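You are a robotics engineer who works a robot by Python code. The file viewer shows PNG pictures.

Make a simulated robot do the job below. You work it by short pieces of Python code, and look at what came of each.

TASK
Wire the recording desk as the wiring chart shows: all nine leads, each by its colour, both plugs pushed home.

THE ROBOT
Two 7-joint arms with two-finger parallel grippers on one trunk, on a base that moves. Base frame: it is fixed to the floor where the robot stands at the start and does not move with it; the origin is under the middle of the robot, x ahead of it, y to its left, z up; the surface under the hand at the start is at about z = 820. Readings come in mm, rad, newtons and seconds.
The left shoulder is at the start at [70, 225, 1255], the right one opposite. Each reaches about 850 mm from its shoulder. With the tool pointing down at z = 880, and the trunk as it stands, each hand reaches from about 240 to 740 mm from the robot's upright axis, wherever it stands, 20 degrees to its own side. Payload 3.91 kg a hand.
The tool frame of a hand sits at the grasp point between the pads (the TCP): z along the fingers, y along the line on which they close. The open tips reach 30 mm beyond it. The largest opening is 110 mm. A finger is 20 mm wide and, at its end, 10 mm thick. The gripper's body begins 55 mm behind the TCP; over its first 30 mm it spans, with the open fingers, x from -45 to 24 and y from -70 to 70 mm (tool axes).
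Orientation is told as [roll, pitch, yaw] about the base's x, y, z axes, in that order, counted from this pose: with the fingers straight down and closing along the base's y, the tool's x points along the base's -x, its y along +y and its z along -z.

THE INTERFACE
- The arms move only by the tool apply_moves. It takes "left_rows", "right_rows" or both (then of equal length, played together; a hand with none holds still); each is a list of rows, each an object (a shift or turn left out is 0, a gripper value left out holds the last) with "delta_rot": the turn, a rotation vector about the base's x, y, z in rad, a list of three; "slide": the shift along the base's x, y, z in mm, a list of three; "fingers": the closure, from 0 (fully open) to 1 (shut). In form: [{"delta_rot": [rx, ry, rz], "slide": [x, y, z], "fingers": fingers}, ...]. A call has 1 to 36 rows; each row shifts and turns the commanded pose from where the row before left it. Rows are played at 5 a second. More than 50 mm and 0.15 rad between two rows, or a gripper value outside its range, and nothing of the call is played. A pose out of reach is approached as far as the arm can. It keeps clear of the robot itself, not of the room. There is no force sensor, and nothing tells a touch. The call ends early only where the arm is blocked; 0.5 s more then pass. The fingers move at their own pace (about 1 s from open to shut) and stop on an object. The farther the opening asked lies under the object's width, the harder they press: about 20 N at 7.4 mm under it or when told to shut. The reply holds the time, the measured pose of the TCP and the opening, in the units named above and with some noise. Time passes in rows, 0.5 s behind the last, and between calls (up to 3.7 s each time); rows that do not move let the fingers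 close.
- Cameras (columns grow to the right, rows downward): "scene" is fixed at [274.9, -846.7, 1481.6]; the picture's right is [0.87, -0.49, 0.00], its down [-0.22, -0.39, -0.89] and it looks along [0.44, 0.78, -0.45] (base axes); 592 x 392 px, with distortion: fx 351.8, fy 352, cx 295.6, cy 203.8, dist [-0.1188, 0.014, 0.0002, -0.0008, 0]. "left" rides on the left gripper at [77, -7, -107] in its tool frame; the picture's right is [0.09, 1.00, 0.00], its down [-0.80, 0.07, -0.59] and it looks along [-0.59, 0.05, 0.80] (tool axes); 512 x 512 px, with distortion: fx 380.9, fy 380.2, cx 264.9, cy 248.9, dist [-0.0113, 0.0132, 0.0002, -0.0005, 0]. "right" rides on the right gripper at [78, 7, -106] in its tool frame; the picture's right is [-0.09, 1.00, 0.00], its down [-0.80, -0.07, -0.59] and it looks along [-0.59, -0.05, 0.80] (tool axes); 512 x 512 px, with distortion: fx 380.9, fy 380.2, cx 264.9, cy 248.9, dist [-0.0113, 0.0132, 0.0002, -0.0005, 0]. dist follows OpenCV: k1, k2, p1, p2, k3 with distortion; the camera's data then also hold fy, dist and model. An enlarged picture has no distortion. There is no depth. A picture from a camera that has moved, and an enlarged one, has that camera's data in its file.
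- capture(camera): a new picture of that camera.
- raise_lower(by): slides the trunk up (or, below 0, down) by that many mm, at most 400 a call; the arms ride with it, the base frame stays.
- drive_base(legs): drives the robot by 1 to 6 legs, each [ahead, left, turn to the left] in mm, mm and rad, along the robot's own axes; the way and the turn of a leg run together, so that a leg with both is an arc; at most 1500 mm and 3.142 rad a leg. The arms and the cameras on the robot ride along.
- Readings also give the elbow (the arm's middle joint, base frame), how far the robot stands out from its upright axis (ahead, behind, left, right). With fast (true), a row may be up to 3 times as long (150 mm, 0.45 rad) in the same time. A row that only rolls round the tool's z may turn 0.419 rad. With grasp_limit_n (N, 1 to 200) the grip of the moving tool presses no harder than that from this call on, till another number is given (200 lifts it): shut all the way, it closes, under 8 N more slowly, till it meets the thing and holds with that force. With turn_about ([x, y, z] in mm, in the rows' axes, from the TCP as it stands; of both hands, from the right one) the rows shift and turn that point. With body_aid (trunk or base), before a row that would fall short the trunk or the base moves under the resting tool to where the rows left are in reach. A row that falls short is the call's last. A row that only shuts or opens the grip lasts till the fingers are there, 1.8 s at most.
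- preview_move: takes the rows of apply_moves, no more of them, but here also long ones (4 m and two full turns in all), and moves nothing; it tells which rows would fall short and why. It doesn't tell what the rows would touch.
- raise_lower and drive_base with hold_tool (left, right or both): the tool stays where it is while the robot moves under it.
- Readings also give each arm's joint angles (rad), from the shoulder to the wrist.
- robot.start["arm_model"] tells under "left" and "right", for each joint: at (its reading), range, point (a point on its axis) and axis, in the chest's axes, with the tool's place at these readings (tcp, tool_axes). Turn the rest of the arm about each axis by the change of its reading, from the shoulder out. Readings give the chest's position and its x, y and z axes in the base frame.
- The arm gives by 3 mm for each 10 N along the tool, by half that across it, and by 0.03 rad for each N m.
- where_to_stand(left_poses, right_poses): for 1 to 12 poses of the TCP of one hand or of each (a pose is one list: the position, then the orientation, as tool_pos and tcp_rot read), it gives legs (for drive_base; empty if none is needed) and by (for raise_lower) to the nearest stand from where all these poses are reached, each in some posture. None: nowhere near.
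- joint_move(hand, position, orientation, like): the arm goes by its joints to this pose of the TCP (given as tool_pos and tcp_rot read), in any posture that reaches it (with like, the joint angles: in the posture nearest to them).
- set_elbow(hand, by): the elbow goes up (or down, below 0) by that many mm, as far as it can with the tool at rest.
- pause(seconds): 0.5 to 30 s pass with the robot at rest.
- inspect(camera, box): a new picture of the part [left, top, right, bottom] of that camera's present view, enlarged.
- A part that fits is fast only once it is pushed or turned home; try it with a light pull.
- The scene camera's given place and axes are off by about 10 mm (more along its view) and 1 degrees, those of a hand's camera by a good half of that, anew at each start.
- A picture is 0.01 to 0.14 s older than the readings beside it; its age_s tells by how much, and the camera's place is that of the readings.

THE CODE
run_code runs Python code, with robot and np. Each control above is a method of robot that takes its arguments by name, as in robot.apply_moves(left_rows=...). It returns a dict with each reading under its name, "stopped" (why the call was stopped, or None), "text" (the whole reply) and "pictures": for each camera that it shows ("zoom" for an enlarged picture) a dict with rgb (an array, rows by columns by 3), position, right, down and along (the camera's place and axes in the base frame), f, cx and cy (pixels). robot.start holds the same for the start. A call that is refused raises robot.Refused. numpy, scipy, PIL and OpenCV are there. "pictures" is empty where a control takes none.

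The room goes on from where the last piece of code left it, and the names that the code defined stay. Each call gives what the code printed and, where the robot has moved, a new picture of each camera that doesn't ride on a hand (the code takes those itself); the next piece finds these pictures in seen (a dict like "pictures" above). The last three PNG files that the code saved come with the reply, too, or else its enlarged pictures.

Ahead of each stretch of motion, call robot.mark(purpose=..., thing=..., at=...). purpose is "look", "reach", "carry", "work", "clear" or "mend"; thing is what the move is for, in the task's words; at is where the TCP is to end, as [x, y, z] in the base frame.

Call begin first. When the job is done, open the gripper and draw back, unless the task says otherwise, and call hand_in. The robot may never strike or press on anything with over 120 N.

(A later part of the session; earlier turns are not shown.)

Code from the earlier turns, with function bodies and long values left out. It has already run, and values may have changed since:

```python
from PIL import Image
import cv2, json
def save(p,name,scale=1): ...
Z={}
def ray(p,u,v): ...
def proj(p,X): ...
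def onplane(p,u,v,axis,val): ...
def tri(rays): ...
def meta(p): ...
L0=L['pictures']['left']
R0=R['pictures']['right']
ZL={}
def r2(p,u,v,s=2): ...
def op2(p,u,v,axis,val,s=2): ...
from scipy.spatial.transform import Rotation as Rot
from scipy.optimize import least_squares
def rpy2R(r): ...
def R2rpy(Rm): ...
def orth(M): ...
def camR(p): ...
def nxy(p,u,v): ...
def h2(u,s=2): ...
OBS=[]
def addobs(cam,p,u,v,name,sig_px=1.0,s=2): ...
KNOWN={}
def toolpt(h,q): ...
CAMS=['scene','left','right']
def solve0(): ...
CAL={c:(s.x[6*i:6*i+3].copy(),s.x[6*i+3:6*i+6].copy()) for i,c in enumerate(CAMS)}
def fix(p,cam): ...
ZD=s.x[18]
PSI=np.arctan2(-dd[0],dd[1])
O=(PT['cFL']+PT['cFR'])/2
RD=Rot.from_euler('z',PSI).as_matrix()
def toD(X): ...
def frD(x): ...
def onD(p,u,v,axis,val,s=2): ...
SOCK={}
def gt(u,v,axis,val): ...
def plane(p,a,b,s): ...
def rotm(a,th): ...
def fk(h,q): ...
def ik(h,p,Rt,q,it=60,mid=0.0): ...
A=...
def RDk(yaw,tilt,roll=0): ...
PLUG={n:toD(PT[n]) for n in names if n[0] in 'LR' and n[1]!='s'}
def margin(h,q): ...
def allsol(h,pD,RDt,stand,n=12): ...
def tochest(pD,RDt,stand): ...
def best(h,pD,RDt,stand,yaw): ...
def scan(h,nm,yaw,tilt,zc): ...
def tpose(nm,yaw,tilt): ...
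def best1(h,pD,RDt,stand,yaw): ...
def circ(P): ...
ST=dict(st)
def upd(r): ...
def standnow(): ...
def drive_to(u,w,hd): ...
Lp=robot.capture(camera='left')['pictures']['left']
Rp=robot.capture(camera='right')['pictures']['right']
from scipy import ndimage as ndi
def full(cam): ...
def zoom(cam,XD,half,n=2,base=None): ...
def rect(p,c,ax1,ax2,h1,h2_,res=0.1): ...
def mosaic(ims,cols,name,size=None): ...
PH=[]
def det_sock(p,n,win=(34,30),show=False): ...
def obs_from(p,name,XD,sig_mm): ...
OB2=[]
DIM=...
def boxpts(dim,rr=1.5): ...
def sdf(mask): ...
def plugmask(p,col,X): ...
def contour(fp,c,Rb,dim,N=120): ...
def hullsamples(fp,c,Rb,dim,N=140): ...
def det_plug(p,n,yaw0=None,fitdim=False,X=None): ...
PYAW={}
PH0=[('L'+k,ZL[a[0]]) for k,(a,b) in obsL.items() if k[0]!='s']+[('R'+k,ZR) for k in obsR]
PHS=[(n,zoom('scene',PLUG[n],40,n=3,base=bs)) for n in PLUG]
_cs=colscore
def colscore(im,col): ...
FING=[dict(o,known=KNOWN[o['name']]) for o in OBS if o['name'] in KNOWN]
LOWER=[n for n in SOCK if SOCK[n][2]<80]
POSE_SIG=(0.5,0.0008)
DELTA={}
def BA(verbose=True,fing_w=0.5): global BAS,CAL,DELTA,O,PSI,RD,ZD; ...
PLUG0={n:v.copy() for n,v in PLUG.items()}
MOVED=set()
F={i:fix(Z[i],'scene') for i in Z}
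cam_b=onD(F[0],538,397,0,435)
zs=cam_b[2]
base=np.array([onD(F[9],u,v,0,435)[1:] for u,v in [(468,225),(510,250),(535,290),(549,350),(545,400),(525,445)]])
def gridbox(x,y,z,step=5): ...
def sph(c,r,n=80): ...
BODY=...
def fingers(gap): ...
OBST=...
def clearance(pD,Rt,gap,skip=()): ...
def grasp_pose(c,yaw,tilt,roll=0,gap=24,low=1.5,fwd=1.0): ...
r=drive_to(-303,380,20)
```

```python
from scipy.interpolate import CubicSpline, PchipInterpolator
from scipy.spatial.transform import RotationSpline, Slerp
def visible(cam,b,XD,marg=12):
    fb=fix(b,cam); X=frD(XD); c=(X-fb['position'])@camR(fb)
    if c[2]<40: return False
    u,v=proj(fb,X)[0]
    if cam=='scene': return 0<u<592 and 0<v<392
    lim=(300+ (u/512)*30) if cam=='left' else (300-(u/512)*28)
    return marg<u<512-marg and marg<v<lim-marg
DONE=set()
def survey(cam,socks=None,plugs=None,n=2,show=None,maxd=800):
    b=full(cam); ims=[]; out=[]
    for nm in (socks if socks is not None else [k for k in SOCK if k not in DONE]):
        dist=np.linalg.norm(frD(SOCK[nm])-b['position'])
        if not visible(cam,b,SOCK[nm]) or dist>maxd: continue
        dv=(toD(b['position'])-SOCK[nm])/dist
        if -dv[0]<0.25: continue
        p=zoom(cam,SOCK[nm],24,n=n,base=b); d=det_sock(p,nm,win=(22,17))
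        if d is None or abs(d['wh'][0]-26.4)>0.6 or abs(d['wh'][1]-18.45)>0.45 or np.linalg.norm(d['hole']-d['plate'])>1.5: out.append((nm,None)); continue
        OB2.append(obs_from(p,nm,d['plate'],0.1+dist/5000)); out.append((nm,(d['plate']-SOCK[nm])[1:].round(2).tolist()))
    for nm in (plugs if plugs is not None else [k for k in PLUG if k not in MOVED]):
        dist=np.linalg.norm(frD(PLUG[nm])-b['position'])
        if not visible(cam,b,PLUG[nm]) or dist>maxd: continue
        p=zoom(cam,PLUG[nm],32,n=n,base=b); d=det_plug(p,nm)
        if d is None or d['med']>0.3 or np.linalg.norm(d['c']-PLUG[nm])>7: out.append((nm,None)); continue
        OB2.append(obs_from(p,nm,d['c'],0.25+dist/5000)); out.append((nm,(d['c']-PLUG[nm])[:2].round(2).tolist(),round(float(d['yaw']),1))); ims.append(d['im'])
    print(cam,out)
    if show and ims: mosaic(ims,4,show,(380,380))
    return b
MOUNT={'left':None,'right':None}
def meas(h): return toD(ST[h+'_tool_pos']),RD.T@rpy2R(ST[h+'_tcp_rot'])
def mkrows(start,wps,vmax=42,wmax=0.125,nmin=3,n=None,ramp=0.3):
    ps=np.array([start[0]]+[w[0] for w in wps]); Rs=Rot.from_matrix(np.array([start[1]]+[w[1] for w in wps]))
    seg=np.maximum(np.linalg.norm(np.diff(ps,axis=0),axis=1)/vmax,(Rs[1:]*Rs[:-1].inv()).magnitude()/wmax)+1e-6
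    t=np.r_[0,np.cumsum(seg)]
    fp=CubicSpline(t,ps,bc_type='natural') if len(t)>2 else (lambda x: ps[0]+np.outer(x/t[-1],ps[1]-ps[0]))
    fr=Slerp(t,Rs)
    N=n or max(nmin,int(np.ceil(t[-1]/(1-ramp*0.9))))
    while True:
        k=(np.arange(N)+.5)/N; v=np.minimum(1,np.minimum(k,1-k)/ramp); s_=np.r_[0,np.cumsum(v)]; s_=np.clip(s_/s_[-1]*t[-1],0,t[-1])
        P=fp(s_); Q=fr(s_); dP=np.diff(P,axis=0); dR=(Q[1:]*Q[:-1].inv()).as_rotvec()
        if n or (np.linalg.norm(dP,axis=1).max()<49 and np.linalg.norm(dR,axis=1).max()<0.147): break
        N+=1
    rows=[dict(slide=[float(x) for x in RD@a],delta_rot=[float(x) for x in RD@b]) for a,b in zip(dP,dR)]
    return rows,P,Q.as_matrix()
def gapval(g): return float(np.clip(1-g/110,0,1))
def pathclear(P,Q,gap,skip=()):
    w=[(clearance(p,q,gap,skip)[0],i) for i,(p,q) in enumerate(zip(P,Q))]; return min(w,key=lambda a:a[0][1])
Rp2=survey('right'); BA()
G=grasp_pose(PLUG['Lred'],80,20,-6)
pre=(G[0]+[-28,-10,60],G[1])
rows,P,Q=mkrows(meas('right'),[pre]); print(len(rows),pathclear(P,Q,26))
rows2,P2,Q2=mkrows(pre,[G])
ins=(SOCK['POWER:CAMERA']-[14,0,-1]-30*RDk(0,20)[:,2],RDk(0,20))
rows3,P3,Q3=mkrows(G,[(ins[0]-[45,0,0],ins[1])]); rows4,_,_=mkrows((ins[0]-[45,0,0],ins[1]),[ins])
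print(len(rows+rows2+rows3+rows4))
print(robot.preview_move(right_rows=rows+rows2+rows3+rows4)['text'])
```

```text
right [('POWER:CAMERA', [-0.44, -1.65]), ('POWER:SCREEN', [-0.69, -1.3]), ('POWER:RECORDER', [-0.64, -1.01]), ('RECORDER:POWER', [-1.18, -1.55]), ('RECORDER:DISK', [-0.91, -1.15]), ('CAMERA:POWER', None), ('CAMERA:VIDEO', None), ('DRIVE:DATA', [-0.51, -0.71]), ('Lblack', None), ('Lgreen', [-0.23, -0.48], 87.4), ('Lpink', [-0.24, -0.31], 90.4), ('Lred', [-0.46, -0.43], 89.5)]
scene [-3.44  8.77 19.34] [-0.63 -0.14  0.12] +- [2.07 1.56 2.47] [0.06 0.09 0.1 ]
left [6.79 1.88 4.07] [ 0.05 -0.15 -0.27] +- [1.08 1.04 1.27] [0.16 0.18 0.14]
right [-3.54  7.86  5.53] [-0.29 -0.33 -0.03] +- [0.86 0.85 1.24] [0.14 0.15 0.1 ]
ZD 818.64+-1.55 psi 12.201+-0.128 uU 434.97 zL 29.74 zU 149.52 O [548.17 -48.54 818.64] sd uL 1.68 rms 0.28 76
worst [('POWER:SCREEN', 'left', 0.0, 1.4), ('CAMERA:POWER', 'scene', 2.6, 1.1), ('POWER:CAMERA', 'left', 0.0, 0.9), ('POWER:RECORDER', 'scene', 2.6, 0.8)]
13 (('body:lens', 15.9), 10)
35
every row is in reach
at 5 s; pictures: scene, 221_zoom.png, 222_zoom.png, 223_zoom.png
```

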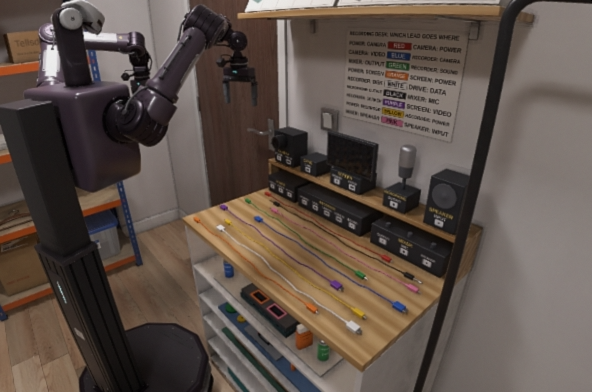

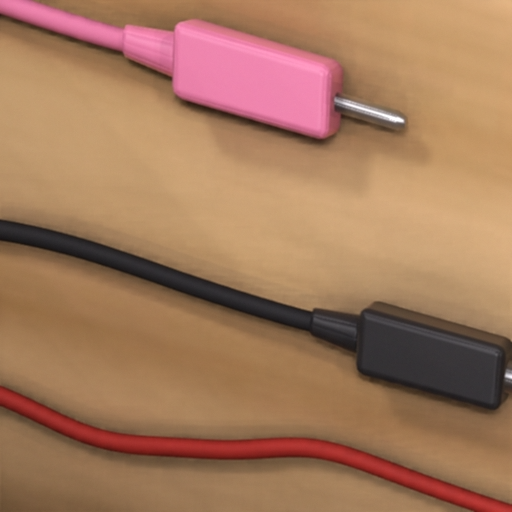

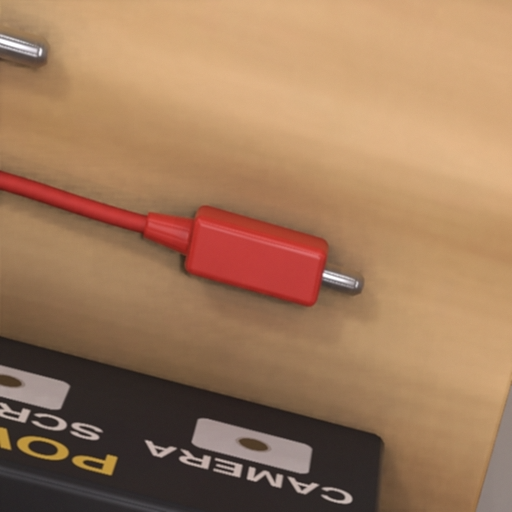

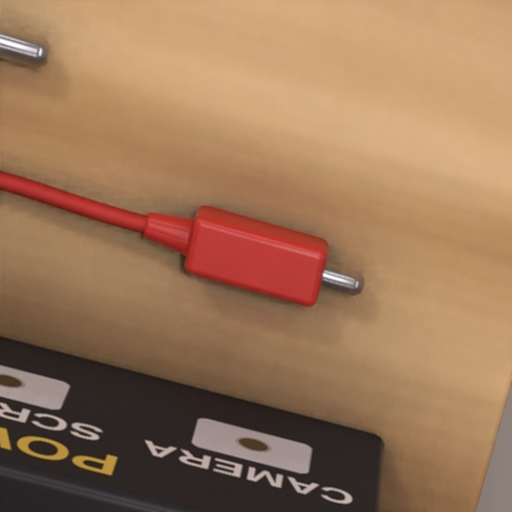

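```python
CMD={}
def mark(purpose,thing,pD): robot.mark(purpose=purpose,thing=thing,at=[float(v) for v in frD(pD)])
def go(h,wps,gap=None,gap_at=0,frommeas=False,check=True,hold=0,other=None,**kw):
    start=meas(h) if (frommeas or h not in CMD) else CMD[h]
    opt={k:kw.pop(k) for k in ('grasp_limit_n',) if k in kw}
    rows,P,Q=mkrows(start,wps,**kw)
    rows+= [dict(slide=[0,0,0],delta_rot=[0,0,0]) for i in range(hold)]
    if gap is not None: rows[min(gap_at,len(rows)-1) if gap_at>=0 else gap_at]['fingers']=gapval(gap)
    args={h+'_rows':rows}
    if other:
        oh,owps,ogap=other; orows,_,_=mkrows(CMD.get(oh) or meas(oh),owps,n=len(rows))
        if ogap is not None: orows[0]['fingers']=gapval(ogap)
        args[oh+'_rows']=orows
    if check:
        t=robot.preview_move(**args)['text']
        if not t.startswith('every row is in reach'): print('PREVIEW:',t); raise RuntimeError('not in reach')
    r=upd(robot.apply_moves(**args,**opt)); CMD[h]=(np.array(wps[-1][0]),np.array(wps[-1][1]))
    if other: CMD[oh]=owps[-1]
    p,Rm=meas(h)
    print(h,len(rows),'rows t',ST['time'],'err',p-CMD[h][0],np.degrees(Rot.from_matrix(Rm@CMD[h][1].T).as_rotvec()),'gap',ST[h+'_finger_gap'],'q',np.array(ST[h+'_joint angles']))
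    if r.get('stopped'): CMD.pop(h,None)
    return r
G=grasp_pose(PLUG['Lred'],80,20,-6)
pre=(G[0]+[-32,-10,60],G[1])
mark('reach','red lead, left plug',G[0])
r=go('right',[pre],gap=28,gap_at=2)
b=survey('right',show='m.png'); save(b,'r.png',2); BA()
```

```text
right 13 rows t 8.3 err [-0.88 -2.69  1.22] [ 0.08 -0.21 -0.08] gap 27.9 q [ 1.77  0.84 -2.17  1.56 -0.75  0.15  1.26]
right [('POWER:CAMERA', [1.18, -1.42]), ('POWER:SCREEN', [0.59, -1.29]), ('Lgreen', [-0.71, -0.47], 87.9), ('Lred', [-0.91, -0.28], 89.3)]
scene [-3.78  9.   18.8 ] [-0.63 -0.13  0.12] +- [1.93 1.39 2.12] [0.06 0.09 0.08]
left [6.88 1.87 3.77] [ 0.07 -0.2  -0.26] +- [1.06 1.03 1.16] [0.15 0.15 0.13]
right [-3.73  7.92  5.3 ] [-0.25 -0.36 -0.01] +- [0.81 0.79 1.03] [0.1  0.12 0.09]
ZD 818.68+-1.11 psi 12.185+-0.115 uU 435.01 zL 29.82 zU 149.57 O [547.59 -48.67 818.68] sd uL 1.09 rms 0.29 80
worst [('POWER:SCREEN', 'left', 0.0, 1.4), ('CAMERA:POWER', 'scene', 2.6, 1.0), ('POWER:CAMERA', 'left', 0.0, 0.9), ('Lblue', 'scene', 2.6, 0.8)]
at 8 s; pictures: scene, m.png, r.png
```

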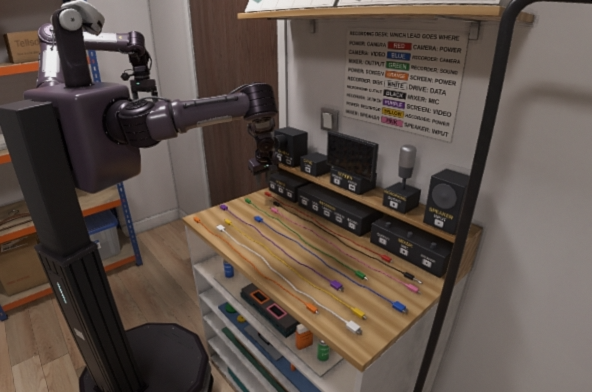

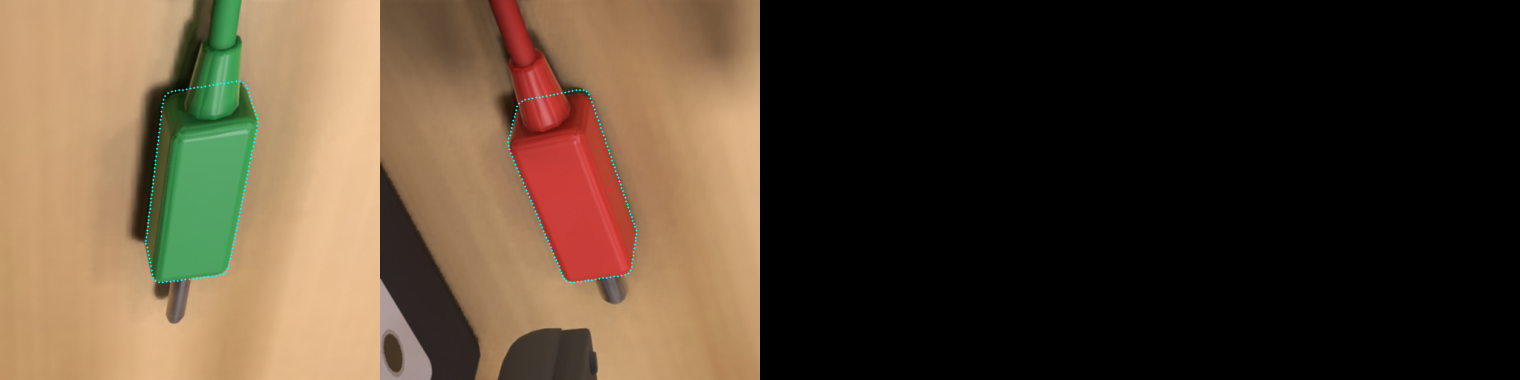

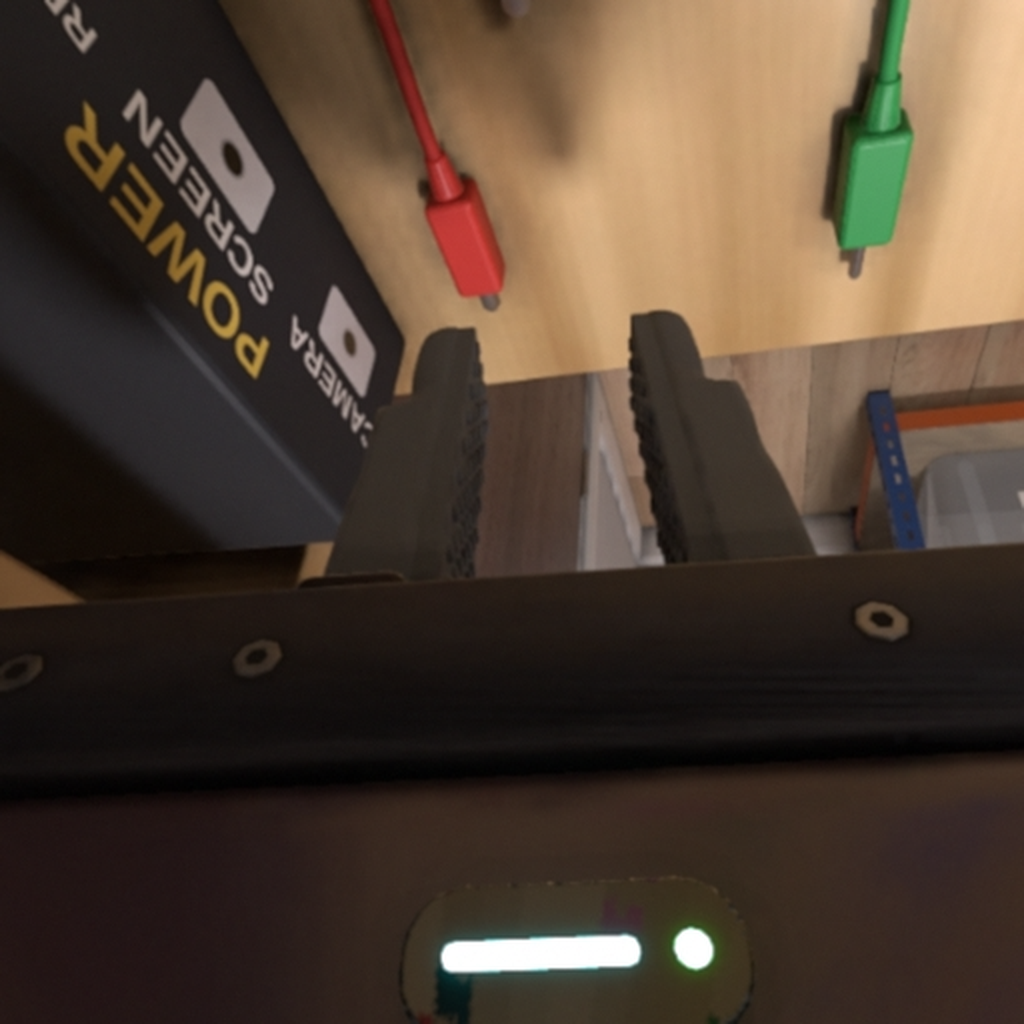

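```python
MNT={'left':[np.array([77.,-7,-107]),orth(np.array([[0.0871,-0.8008,-0.5926],[0.9962,0.0701,0.0519],[0,-0.5948,0.8038]]))],'right':[np.array([78.,7,-106]),orth(np.array([[-0.0871,-0.801,-0.5922],[0.9962,-0.0701,-0.0518],[0,-0.5945,0.8041]]))]}
def mountstats(h):
    V={}
    for o in OB2:
        if o['cam']==h and o.get('tool') is not None: V[o['time']]=o
    A=np.array([np.r_[rpy2R(o['tool'][1]).T@(o['t']-o['tool'][0]),np.degrees(Rot.from_matrix(MNT[h][1].T@rpy2R(o['tool'][1]).T@o['R']).as_rotvec())] for o in V.values()]); return A
print(mountstats('right'))
def toolcam(h,p=None):
    p=p or full(h); Rt=camR(p)@MNT[h][1].T; return toD(np.array(p['position'])-Rt@MNT[h][0]),RD.T@Rt
T=toolcam('right',b); print(T[0]-CMD['right'][0],np.degrees(Rot.from_matrix(T[1]@CMD['right'][1].T).as_rotvec()))
def overlay(p,XD,col=(0,255,255),scale=2,im=None,r=1):
    if im is None: im=cv2.resize(np.asarray(p['rgb']),None,fx=scale,fy=scale,interpolation=cv2.INTER_CUBIC)
    for u,v in proj(fix(p,p['cam']),frD(np.array(XD))): cv2.circle(im,(int(round((u+.5)*scale-.5)),int(round((v+.5)*scale-.5))),r,col,-1)
    return im
def fedges(gap):
    g=gap/2; E=[]
    for sy in (1,-1):
        for y in (g,g+10):
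            E+=[(x,sy*y,30) for x in np.linspace(-10,10,11)]
            for x in (-10,10): E+=[(x,sy*y,z) for z in np.linspace(8,30,12)]
    return np.array(E)
tip=T[0]+30*T[1][:,2]
pz=zoom('right',tip,32,n=3,base=b); Image.fromarray(overlay(pz,fedges(28)@T[1].T+T[0])).save('a.png')
ps=zoom('scene',tip-[0,0,20],50,n=4); Image.fromarray(overlay(ps,fedges(28)@T[1].T+T[0])).save('b.png')
```

```text
[[  78.43    5.99 -104.15   -0.     -0.02   -0.02]
 [  77.5     6.27 -105.44    0.12    0.01    0.16]
 [  77.42    5.44 -105.27   -0.03   -0.09   -0.01]
 [  79.33    5.03 -104.73    0.1     0.1     0.02]]
[ 1.34 -3.83 -0.45] [-0.   -0.12 -0.  ]
at 8 s; pictures: a.png, b.png
```

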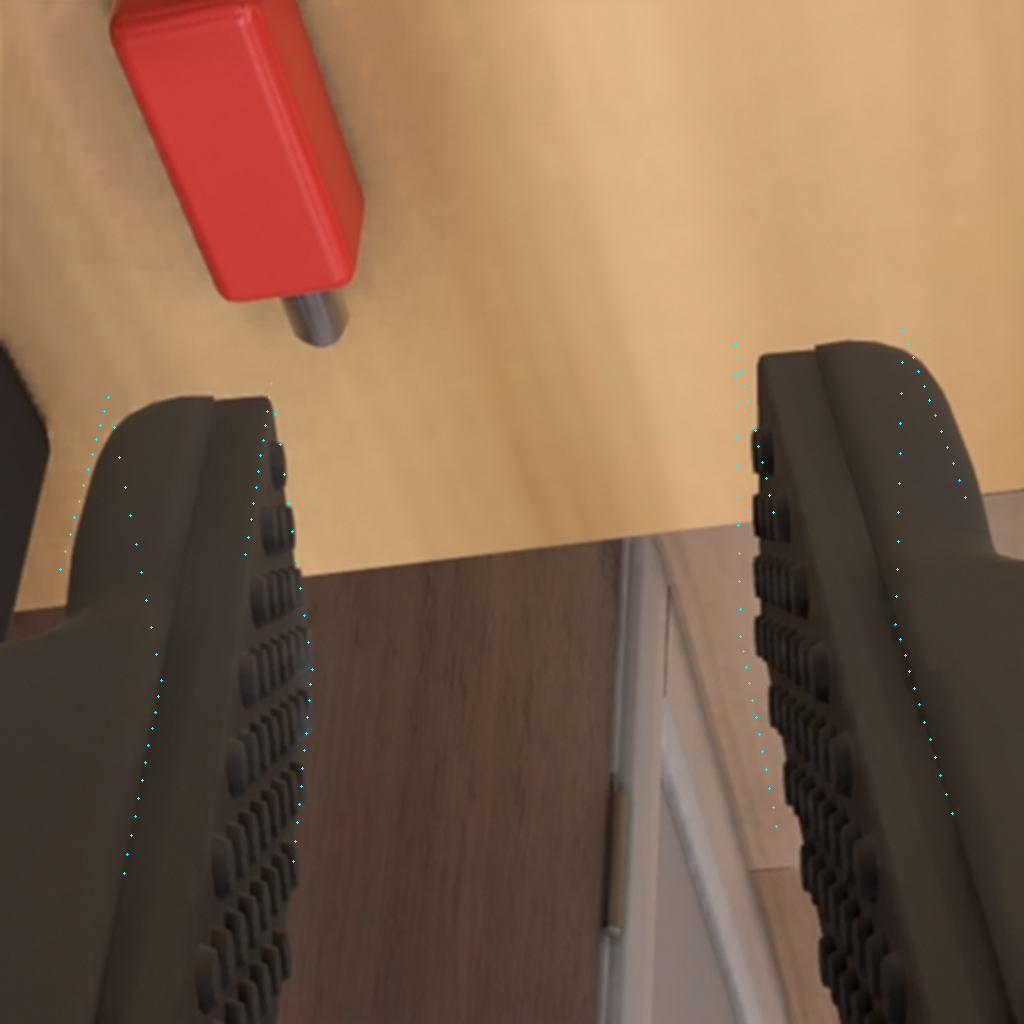

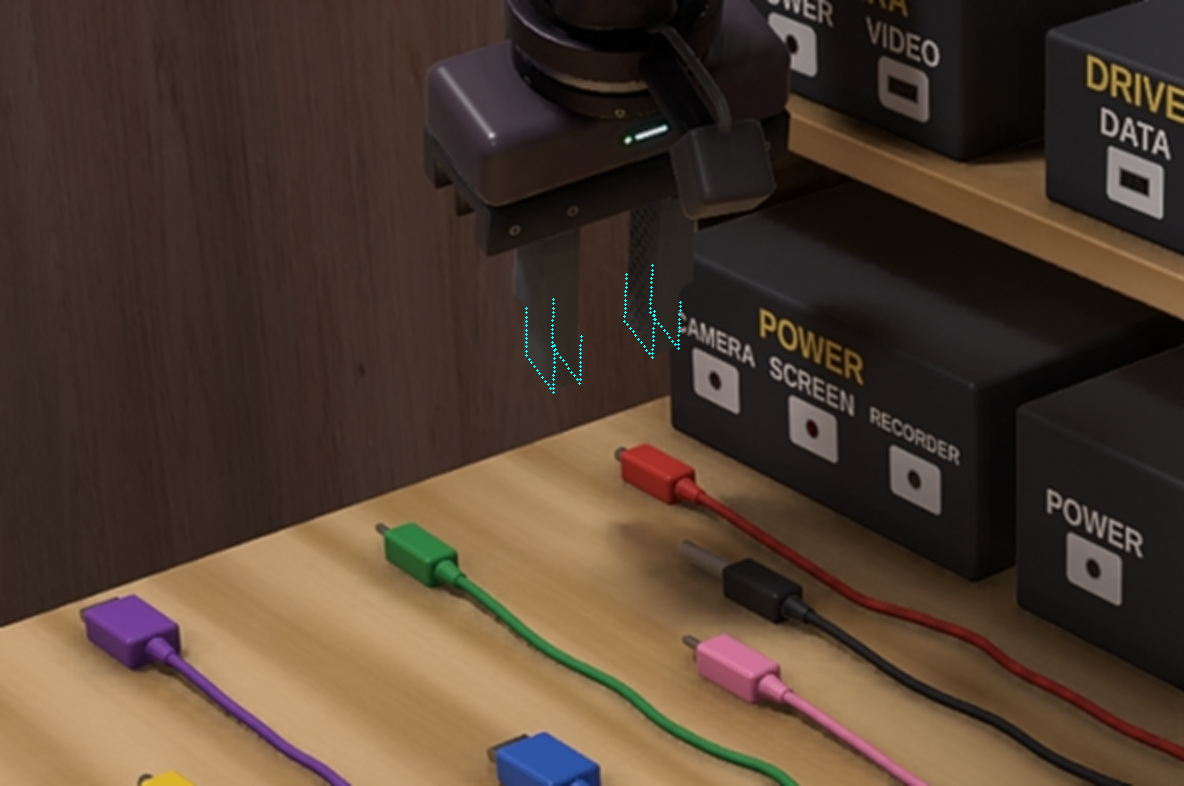

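```python
def crop(img,u,v,k=12,s=16):
    M=np.array([[s,0,-(u-k)*s],[0,s,-(v-k)*s]],float); im=cv2.warpAffine(img,M,(2*k*s,2*k*s),flags=cv2.INTER_CUBIC)
    im=np.clip((im/255.)**0.6*255,0,255).astype(np.uint8)
    for t in range(0,2*k*s,4*s): im[t,::6]=(0,255,255); im[::6,t]=(0,255,255)
    return im
Ra=np.mean([R0['rgb'],Rp['rgb'],Rp2['rgb']],0).astype(np.uint8); La=np.mean([a['rgb'] for a in A]+[L0['rgb']],0).astype(np.uint8)
mosaic([crop(Ra,132,172),crop(Ra,425,148),crop(La,103,166),crop(La,389,190),crop(Ra,145,214),crop(Ra,419,192),crop(La,110,208),crop(La,377,229)],4,'m.png')
```

```text
Traceback (most recent call last):
  File "code27", line 7, in <module>
    Ra=np.mean([R0['rgb'],Rp['rgb'],Rp2['rgb']],0).astype(np.uint8); La=np.mean([a['rgb'] for a in A]+[L0['rgb']],0).astype(np.uint8)
                                                                                 ~^^^^^^^
IndexError: only integers, slices (`:`), ellipsis (`...`), numpy.newaxis (`None`) and integer or boolean arrays are valid indices
at 8 s; pictures: none, as the robot has not moved
```

```python
Ra=np.mean([R0['rgb'],Rp['rgb'],Rp2['rgb']],0).astype(np.uint8); La=np.mean([Lp['rgb'],L0['rgb']],0).astype(np.uint8)
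mosaic([crop(Ra,132,172),crop(Ra,425,148),crop(La,103,166),crop(La,389,190),crop(Ra,145,214),crop(Ra,419,192),crop(La,110,208),crop(La,377,229)],4,'m.png')
bl=full('left')
zz=[robot.inspect(camera='left',box=bx)['pictures']['zoom'] for bx in ([60,150,146,236],[350,170,436,256])]
for z in zz: z['cam']='left'
TL=toolcam('left',bl)
mosaic([overlay(z,fedges(110)@TL[1].T+TL[0],scale=1.5) for z in zz],2,'a.png')
```

```text
at 8 s; pictures: m.png, a.png
```

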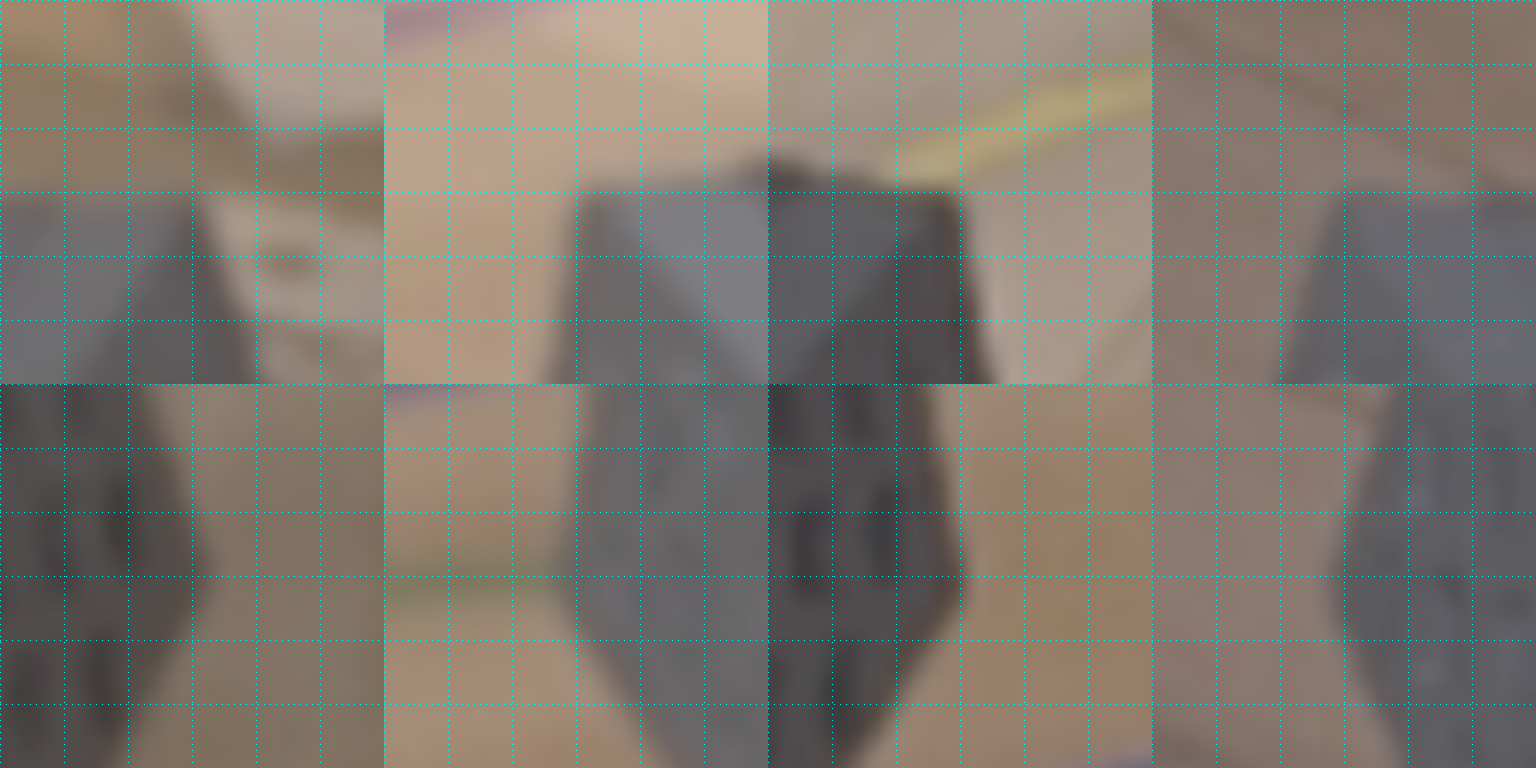

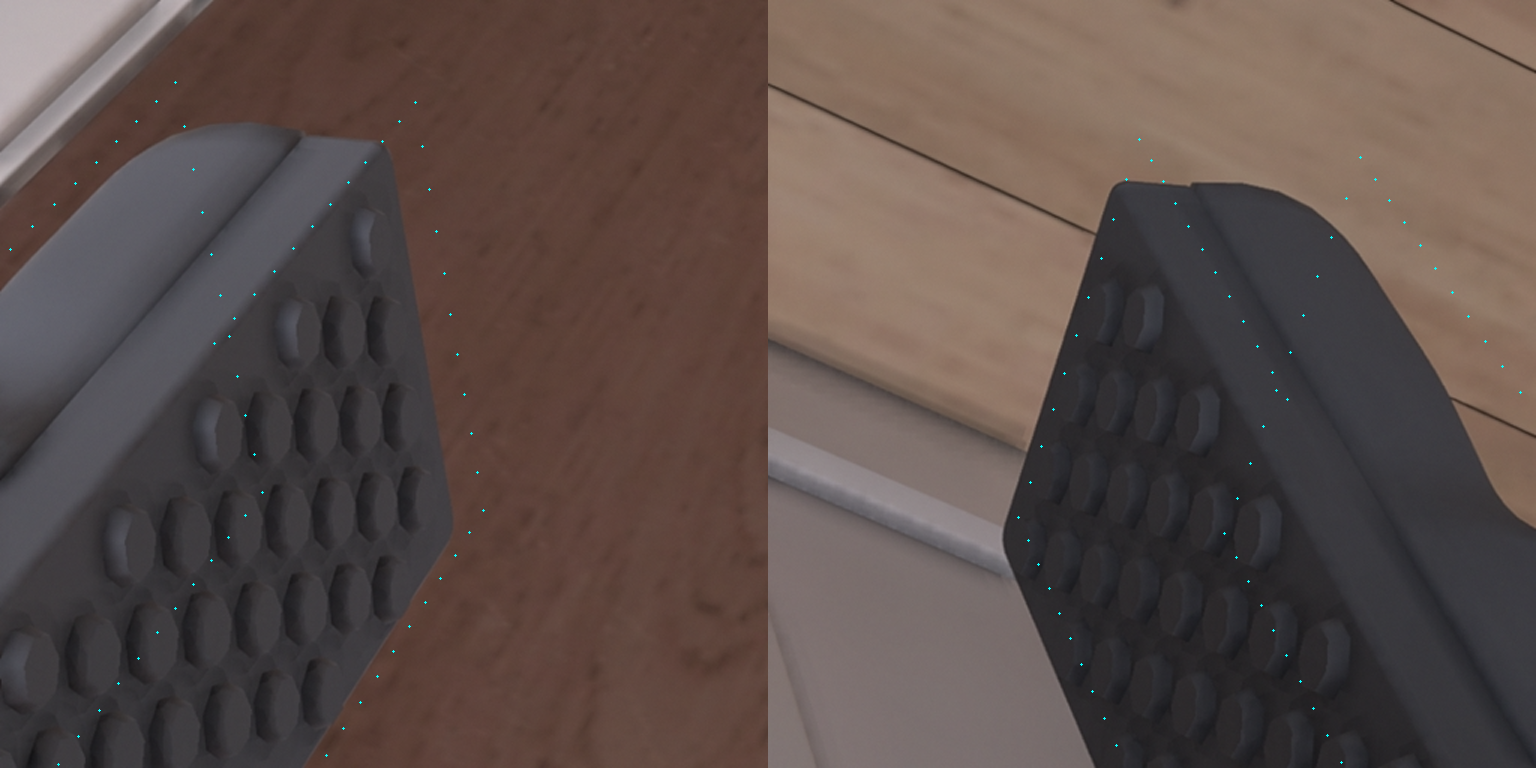

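```python
FT=[]
def addft(h,p,u,v,s,sx,sy,gap,sig): FT.append(dict(cam=h,xy=nxy(p,h2(u,s),h2(v,s)),sx=sx,sy=sy,gap=gap,sig=sig/160))
for u,v,sx,sy in [(132.8,172.5,1,-1),(425.0,147.8,1,1),(146.0,214.0,-1,-1),(417.7,192.3,-1,1)]: addft('right',R0,u,v,1,sx,sy,110,0.25)
addft('right',pz,270,398,2,1,-1,28,0.15); addft('right',pz,759,354,2,1,1,28,0.15)
addft('left',zz[0],389,143,1.5,1,-1,110,0.15); addft('left',zz[0],453,528,1.5,-1,-1,110,0.2); addft('left',zz[1],347,183,1.5,1,1,110,0.15); addft('left',zz[1],235,540,1.5,-1,1,110,0.2)
MNT0={h:MNT[h][0].copy() for h in MNT}
T0={'left':toolcam('left',L0),'right':toolcam('right',R0)}
for o in FING:
    if o['cam']=='scene':
        h,q={'f1':('right',(0,-64,29)),'f2':('right',(0,55.8,29.7)),'f3':('left',(0,-64,29)),'f4':('left',(0,55.8,29.7))}[o['name']]; o['known']=frD(T0[h][0]+T0[h][1]@np.array(q))
FING=[o for o in FING if o['cam']=='scene']
POSE_SIG=(0.25,0.0004)
def BA(verbose=True,fing_w=1.0):
    global CAL,O,PSI,RD,ZD,BAS,DELTA
    names=sorted({o['name'] for o in OB2}); views=sorted({(o['cam'],o['time']) for o in OB2 if o['cam']!='scene'})
    ni={n:i for i,n in enumerate(names)}; vi={v:i for i,v in enumerate(views)}
    P0=np.array([SOCK[n] if n in SOCK else PLUG0[n] for n in names]); nP=len(names); nV=len(views); K=33
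    ci=np.array([CAMS.index(o['cam']) for o in OB2]); pi=np.array([ni[o['name']] for o in OB2]); vv=np.array([vi.get((o['cam'],o['time']),nV) for o in OB2])
    T=np.array([o['t'] for o in OB2]); Rr=np.array([o['R'] for o in OB2]); XY=np.array([o['xy'] for o in OB2]); SG=np.array([o['sig'] for o in OB2])
    isS=np.array([n in SOCK for n in names]); isL=np.array([n in LOWER for n in names])
    def res(x):
        cal=x[:18].reshape(3,6); zd,dpsi,uL,uU,zL,zU=x[18:24]; dm={'left':x[24:27],'right':x[27:30]}; xc,yc,zc=x[30:33]
        P=x[K:K+3*nP].reshape(-1,3); V=np.vstack([x[K+3*nP:].reshape(-1,6),np.zeros(6)])
        dR=Rot.from_rotvec(cal[:,3:]).as_matrix(); vR=Rot.from_rotvec(V[:,3:]).as_matrix()
        c=np.einsum('nji,nj->ni',Rr,frD(P)[pi]-T-V[vv,:3]); c=np.einsum('nji,nj->ni',vR[vv],c)-cal[ci,:3]; c=np.einsum('nji,nj->ni',dR[ci],c)
        r=[((c[:,:2]/c[:,2:]-XY)/SG[:,None]).ravel()]
        for o in FT:
            h=o['cam']; i=CAMS.index(h); q=np.array([o['sx']*xc,o['sy']*(o['gap']/2+yc),zc]); c=dR[i].T@(MNT[h][1].T@(q-MNT0[h]-dm[h])-cal[i,:3]); r.append((c[:2]/c[2]-o['xy'])/o['sig'])
        for o in FING:
            c=dR[0].T@(o['R'].T@(o['known']-o['t'])-cal[0,:3]); r.append((c[:2]/c[2]-o['xy'])/o['sig']*fing_w)
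        r.append((cal/np.array([[10,10,15,.017,.017,.017],[6]*3+[.01]*3,[6]*3+[.01]*3])).ravel())
        r.append(x[24:30]/0.35); r.append((x[30:33]-[9.4,0.8,29.5])/[.4,.3,.3])
        r.append((V[:-1]/np.r_[[POSE_SIG[0]]*3,[POSE_SIG[1]]*3]).ravel())
        r.append((P[~isS,2]-zd-6)/0.15)
        r.append((P[isS,0]+dpsi*P[isS,1]-np.where(isL,uL,uU)[isS])/0.3); r.append((P[isS,2]-np.where(isL,zL,zU)[isS])/0.15)
        return np.concatenate(r)
    x0=np.r_[np.ravel([np.r_[CAL[c][0],CAL[c][1]] for c in CAMS]),0,0,400,435,30,150,np.zeros(6),9.4,.8,29.5,P0.ravel(),np.zeros(6*nV)]
    so=least_squares(res,x0,x_scale='jac',loss='soft_l1',f_scale=2.0,max_nfev=12); BAS=so
    sd=np.sqrt(np.diag(np.linalg.inv(so.jac.T@so.jac))); x=so.x
    CAL={c:(x[6*i:6*i+3].copy(),x[6*i+3:6*i+6].copy()) for i,c in enumerate(CAMS)}
    MNT['left'][0]=MNT0['left']+x[24:27]; MNT['right'][0]=MNT0['right']+x[27:30]
    PB=frD(x[K:K+3*nP].reshape(-1,3)); oldP={n:frD(v) for n,v in PLUG.items()}; old0={n:frD(v) for n,v in PLUG0.items()}; oldC={h:(frD(v[0]),RD@v[1]) for h,v in CMD.items()}
    O=O+RD@[x[20]-400,0,x[18]]; ZD=O[2]; PSI+=x[19]; RD=Rot.from_euler('z',PSI).as_matrix()
    for n in PLUG: PLUG[n]=toD(oldP[n])
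    for n in PLUG0: PLUG0[n]=toD(old0[n])
    for h in oldC: CMD[h]=(toD(oldC[h][0]),RD.T@oldC[h][1])
    for n,X in zip(names,PB):
        if n in SOCK: SOCK[n]=toD(X)
        else:
            PLUG0[n]=toD(X)
            if n in PLUG and n not in MOVED: PLUG[n]=toD(X)
    DELTA={v:x[K+3*nP+6*i:K+6+3*nP+6*i] for i,v in enumerate(views)}
    e=np.linalg.norm(so.fun[:2*len(OB2)].reshape(-1,2),axis=1)
    if verbose:
        for i,c in enumerate(CAMS): print(c,x[6*i:6*i+3],np.degrees(x[6*i+3:6*i+6]),'+-',sd[6*i:6*i+3],np.degrees(sd[6*i+3:6*i+6]))
        print('mount',x[24:30],'finger',x[30:33],'ft res',np.abs(so.fun[2*len(OB2):2*len(OB2)+2*len(FT)]).max().round(1))
    print('ZD %.2f+-%.2f psi %.3f+-%.3f uU %.2f zL %.2f zU %.2f'%(ZD,sd[18],np.degrees(PSI),np.degrees(sd[19]),x[21]-x[20]+400,x[22]-x[18],x[23]-x[18]),'O',O,'sd uL',sd[20].round(2),'rms',np.sqrt(np.mean(e**2)/2).round(2),len(OB2),'worst',[(OB2[i]['name'],OB2[i]['cam'],OB2[i]['time'],round(float(e[i]),1)) for i in np.argsort(-e)[:2]])
OB2=[o for o in OB2 if not(o['name']=='POWER:SCREEN' and o['cam']=='left')]
BA(); print(DELTA); print(PLUG['Lred'],SOCK['POWER:CAMERA'])
```

```text
scene [-4.37  8.61 16.72] [-0.64 -0.1   0.13] +- [1.23 1.04 1.3 ] [0.05 0.05 0.06]
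left [8.57 0.96 2.06] [-0.01 -0.41 -0.37] +- [0.55 0.56 0.53] [0.08 0.09 0.07]
right [-4.13  8.1   4.49] [-0.26 -0.37  0.02] +- [0.43 0.45 0.53] [0.06 0.07 0.05]
mount [ 0.29  0.09 -0.14 -0.03 -0.18  0.21] finger [ 9.51  0.8  29.46] ft res 1.1
ZD 818.92+-0.63 psi 12.171+-0.067 uU 435.01 zL 29.98 zU 149.90 O [547.5  -48.69 818.92] sd uL 0.63 rms 0.3 79 worst [('Lwhite', 'scene', 2.6, 1.1), ('Lblue', 'scene', 2.6, 1.1)]
{('left', 0.0): array([ 0.15, -0.03, -0.08, -0.  , -0.  ,  0.  ]), ('right', 0.0): array([ 0.  , -0.07,  0.02, -0.  , -0.  , -0.  ]), ('right', 2.6): array([-0.13, -0.04,  0.06,  0.  , -0.  , -0.  ]), ('right', 4.6): array([ 0.05,  0.11,  0.02, -0.  ,  0.  , -0.  ]), ('right', 8.3): array([-0.05,  0.02,  0.01, -0.  ,  0.  ,  0.  ])}
[366.82 371.92   5.99] [400.01 379.94  29.97]
at 8 s; pictures: none, as the robot has not moved
```

```python
def sync(h):
    CMD[h]=toolcam(h); return CMD[h]
def report(h,target):
    T=toolcam(h); print('true-target',T[0]-target[0],np.degrees(Rot.from_matrix(T[1]@target[1].T).as_rotvec())); return T
G=grasp_pose(PLUG['Lred'],80,20,-6,gap=26,low=1.3,fwd=0.5)
sync('right')
wps=[(G[0]+[-6,-2,24],G[1]),G]
_,P,Q=mkrows(CMD['right'],wps,vmax=22); print(pathclear(P,Q,28,skip=('desk',)))
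r=go('right',wps,vmax=22)
T=report('right',G)
b=full('right'); tip=T[0]+30*T[1][:,2]
pz=zoom('right',tip,32,n=2,base=b); save(pz,'a.png',2)
d=det_plug(pz,'Lred'); print(d['c'],d['yaw'],d['med'],'tip',tip)
ps=zoom('scene',tip+[0,0,30],50,n=2); save(ps,'b.png',2)
```

```text
(('fing:power', 7.0), 5)
right 5 rows t 9.7 err [-1.18  3.39 -0.36] [-0.09  0.2   0.14] gap 27.9 q [ 1.6   0.69 -2.16  1.3  -0.65  0.2   1.22]
true-target [-0.88  3.12 -1.02] [ 0.01  0.09 -0.01]
[365.96 373.     6.  ] 89.1390713201125 0.06466913633762958 tip [365.87 375.56   6.08]
at 10 s; pictures: scene, a.png, b.png
```

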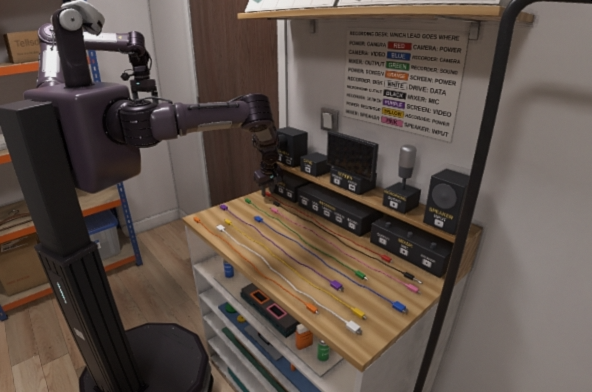

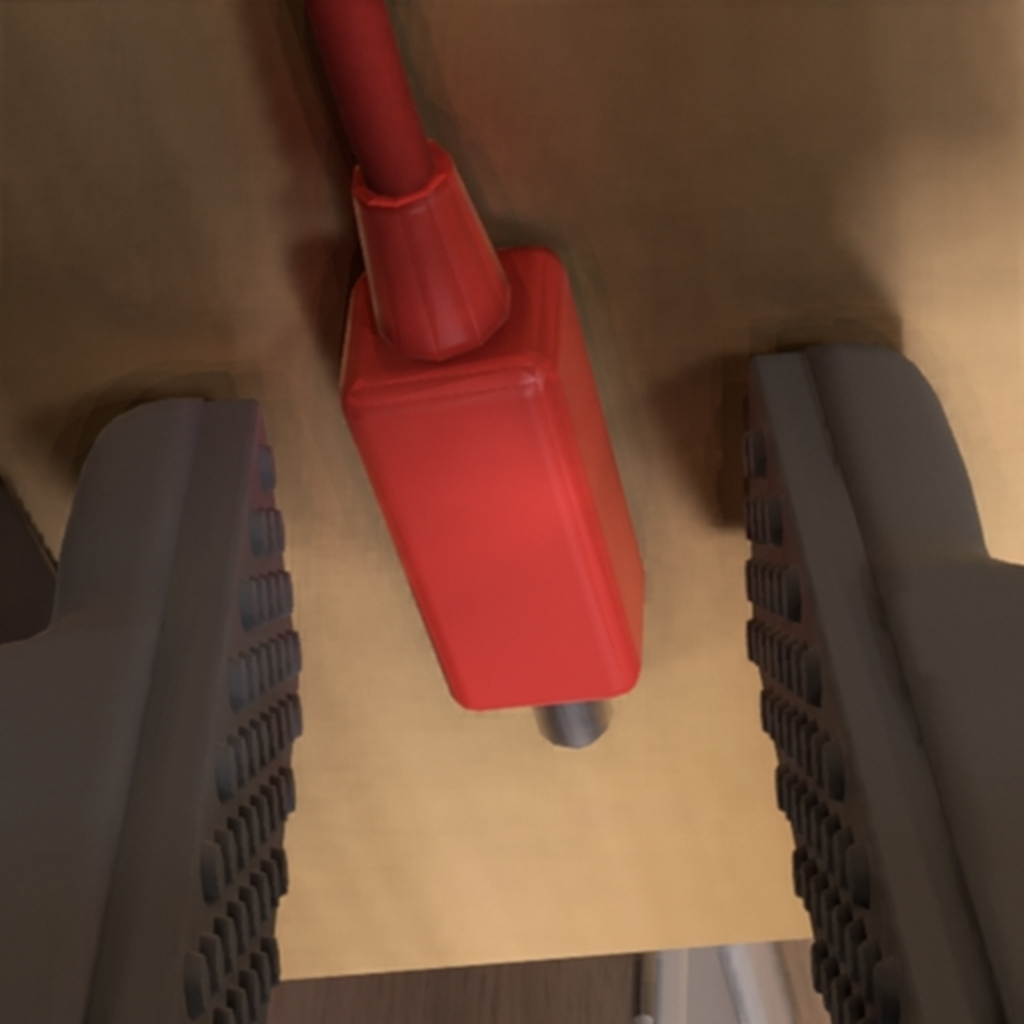

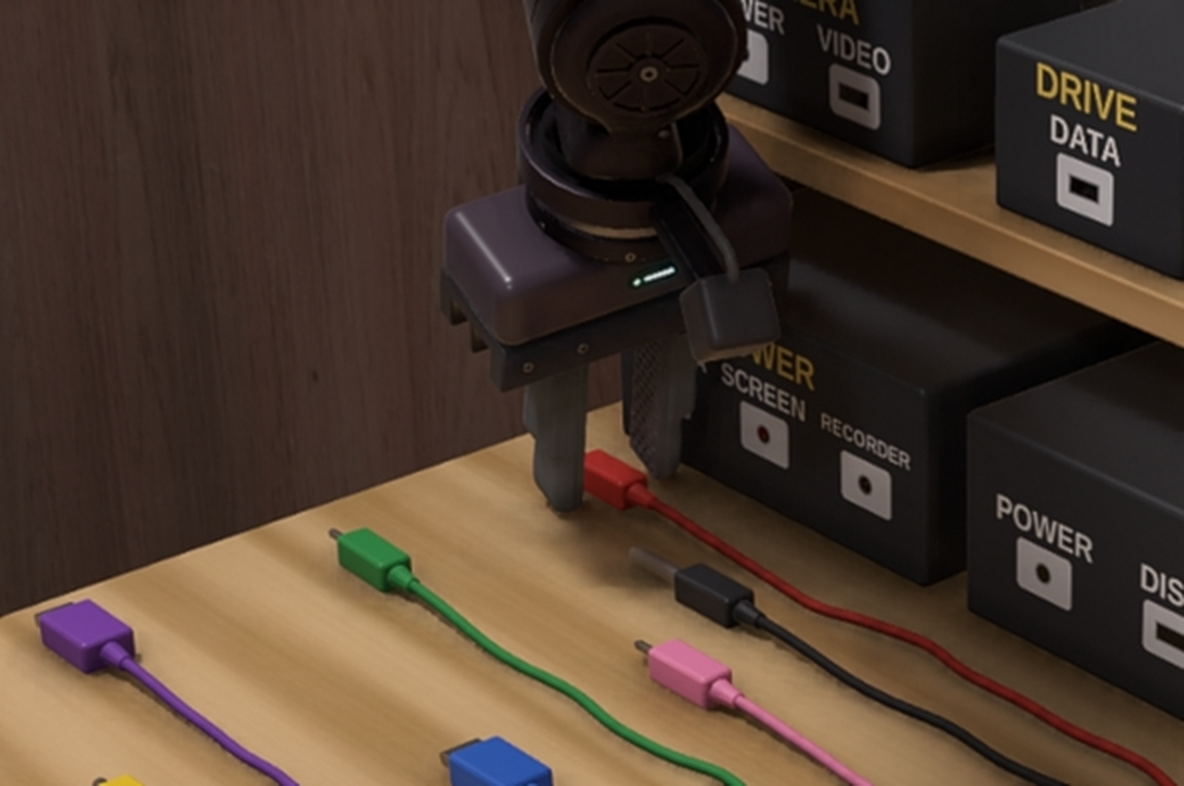

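```python
print('start reading vs camera',toD([736.3,403.1,1238.7])-toolcam('right',Rp2)[0])
def grip(h,val,pre=None,**kw):
    rows=[]
    if pre is not None:
        rows.append(dict(slide=[float(x) for x in RD@np.array(pre,float)])); CMD[h]=(CMD[h][0]+pre,CMD[h][1])
    rows.append(dict(fingers=val))
    r=upd(robot.apply_moves(**{h+'_rows':rows},**kw)); print('t',ST['time'],'gap',ST[h+'_finger_gap']); return r
r=grip('right',1.0,pre=np.array([0,-2.0,0]))
MOVED.add('Lred')
T=report('right',CMD['right']); tip=T[0]+30*T[1][:,2]
pz1=zoom('right',tip,26,n=2); save(pz1,'a.png',2)
print(tip)
```

```text
start reading vs camera [-1.09  1.31  0.48]
t 10.5 gap 12.1
true-target [-0.66  2.18 -0.3 ] [0.   0.2  0.05]
[366.02 372.62   6.79]
at 11 s; pictures: scene, a.png
```

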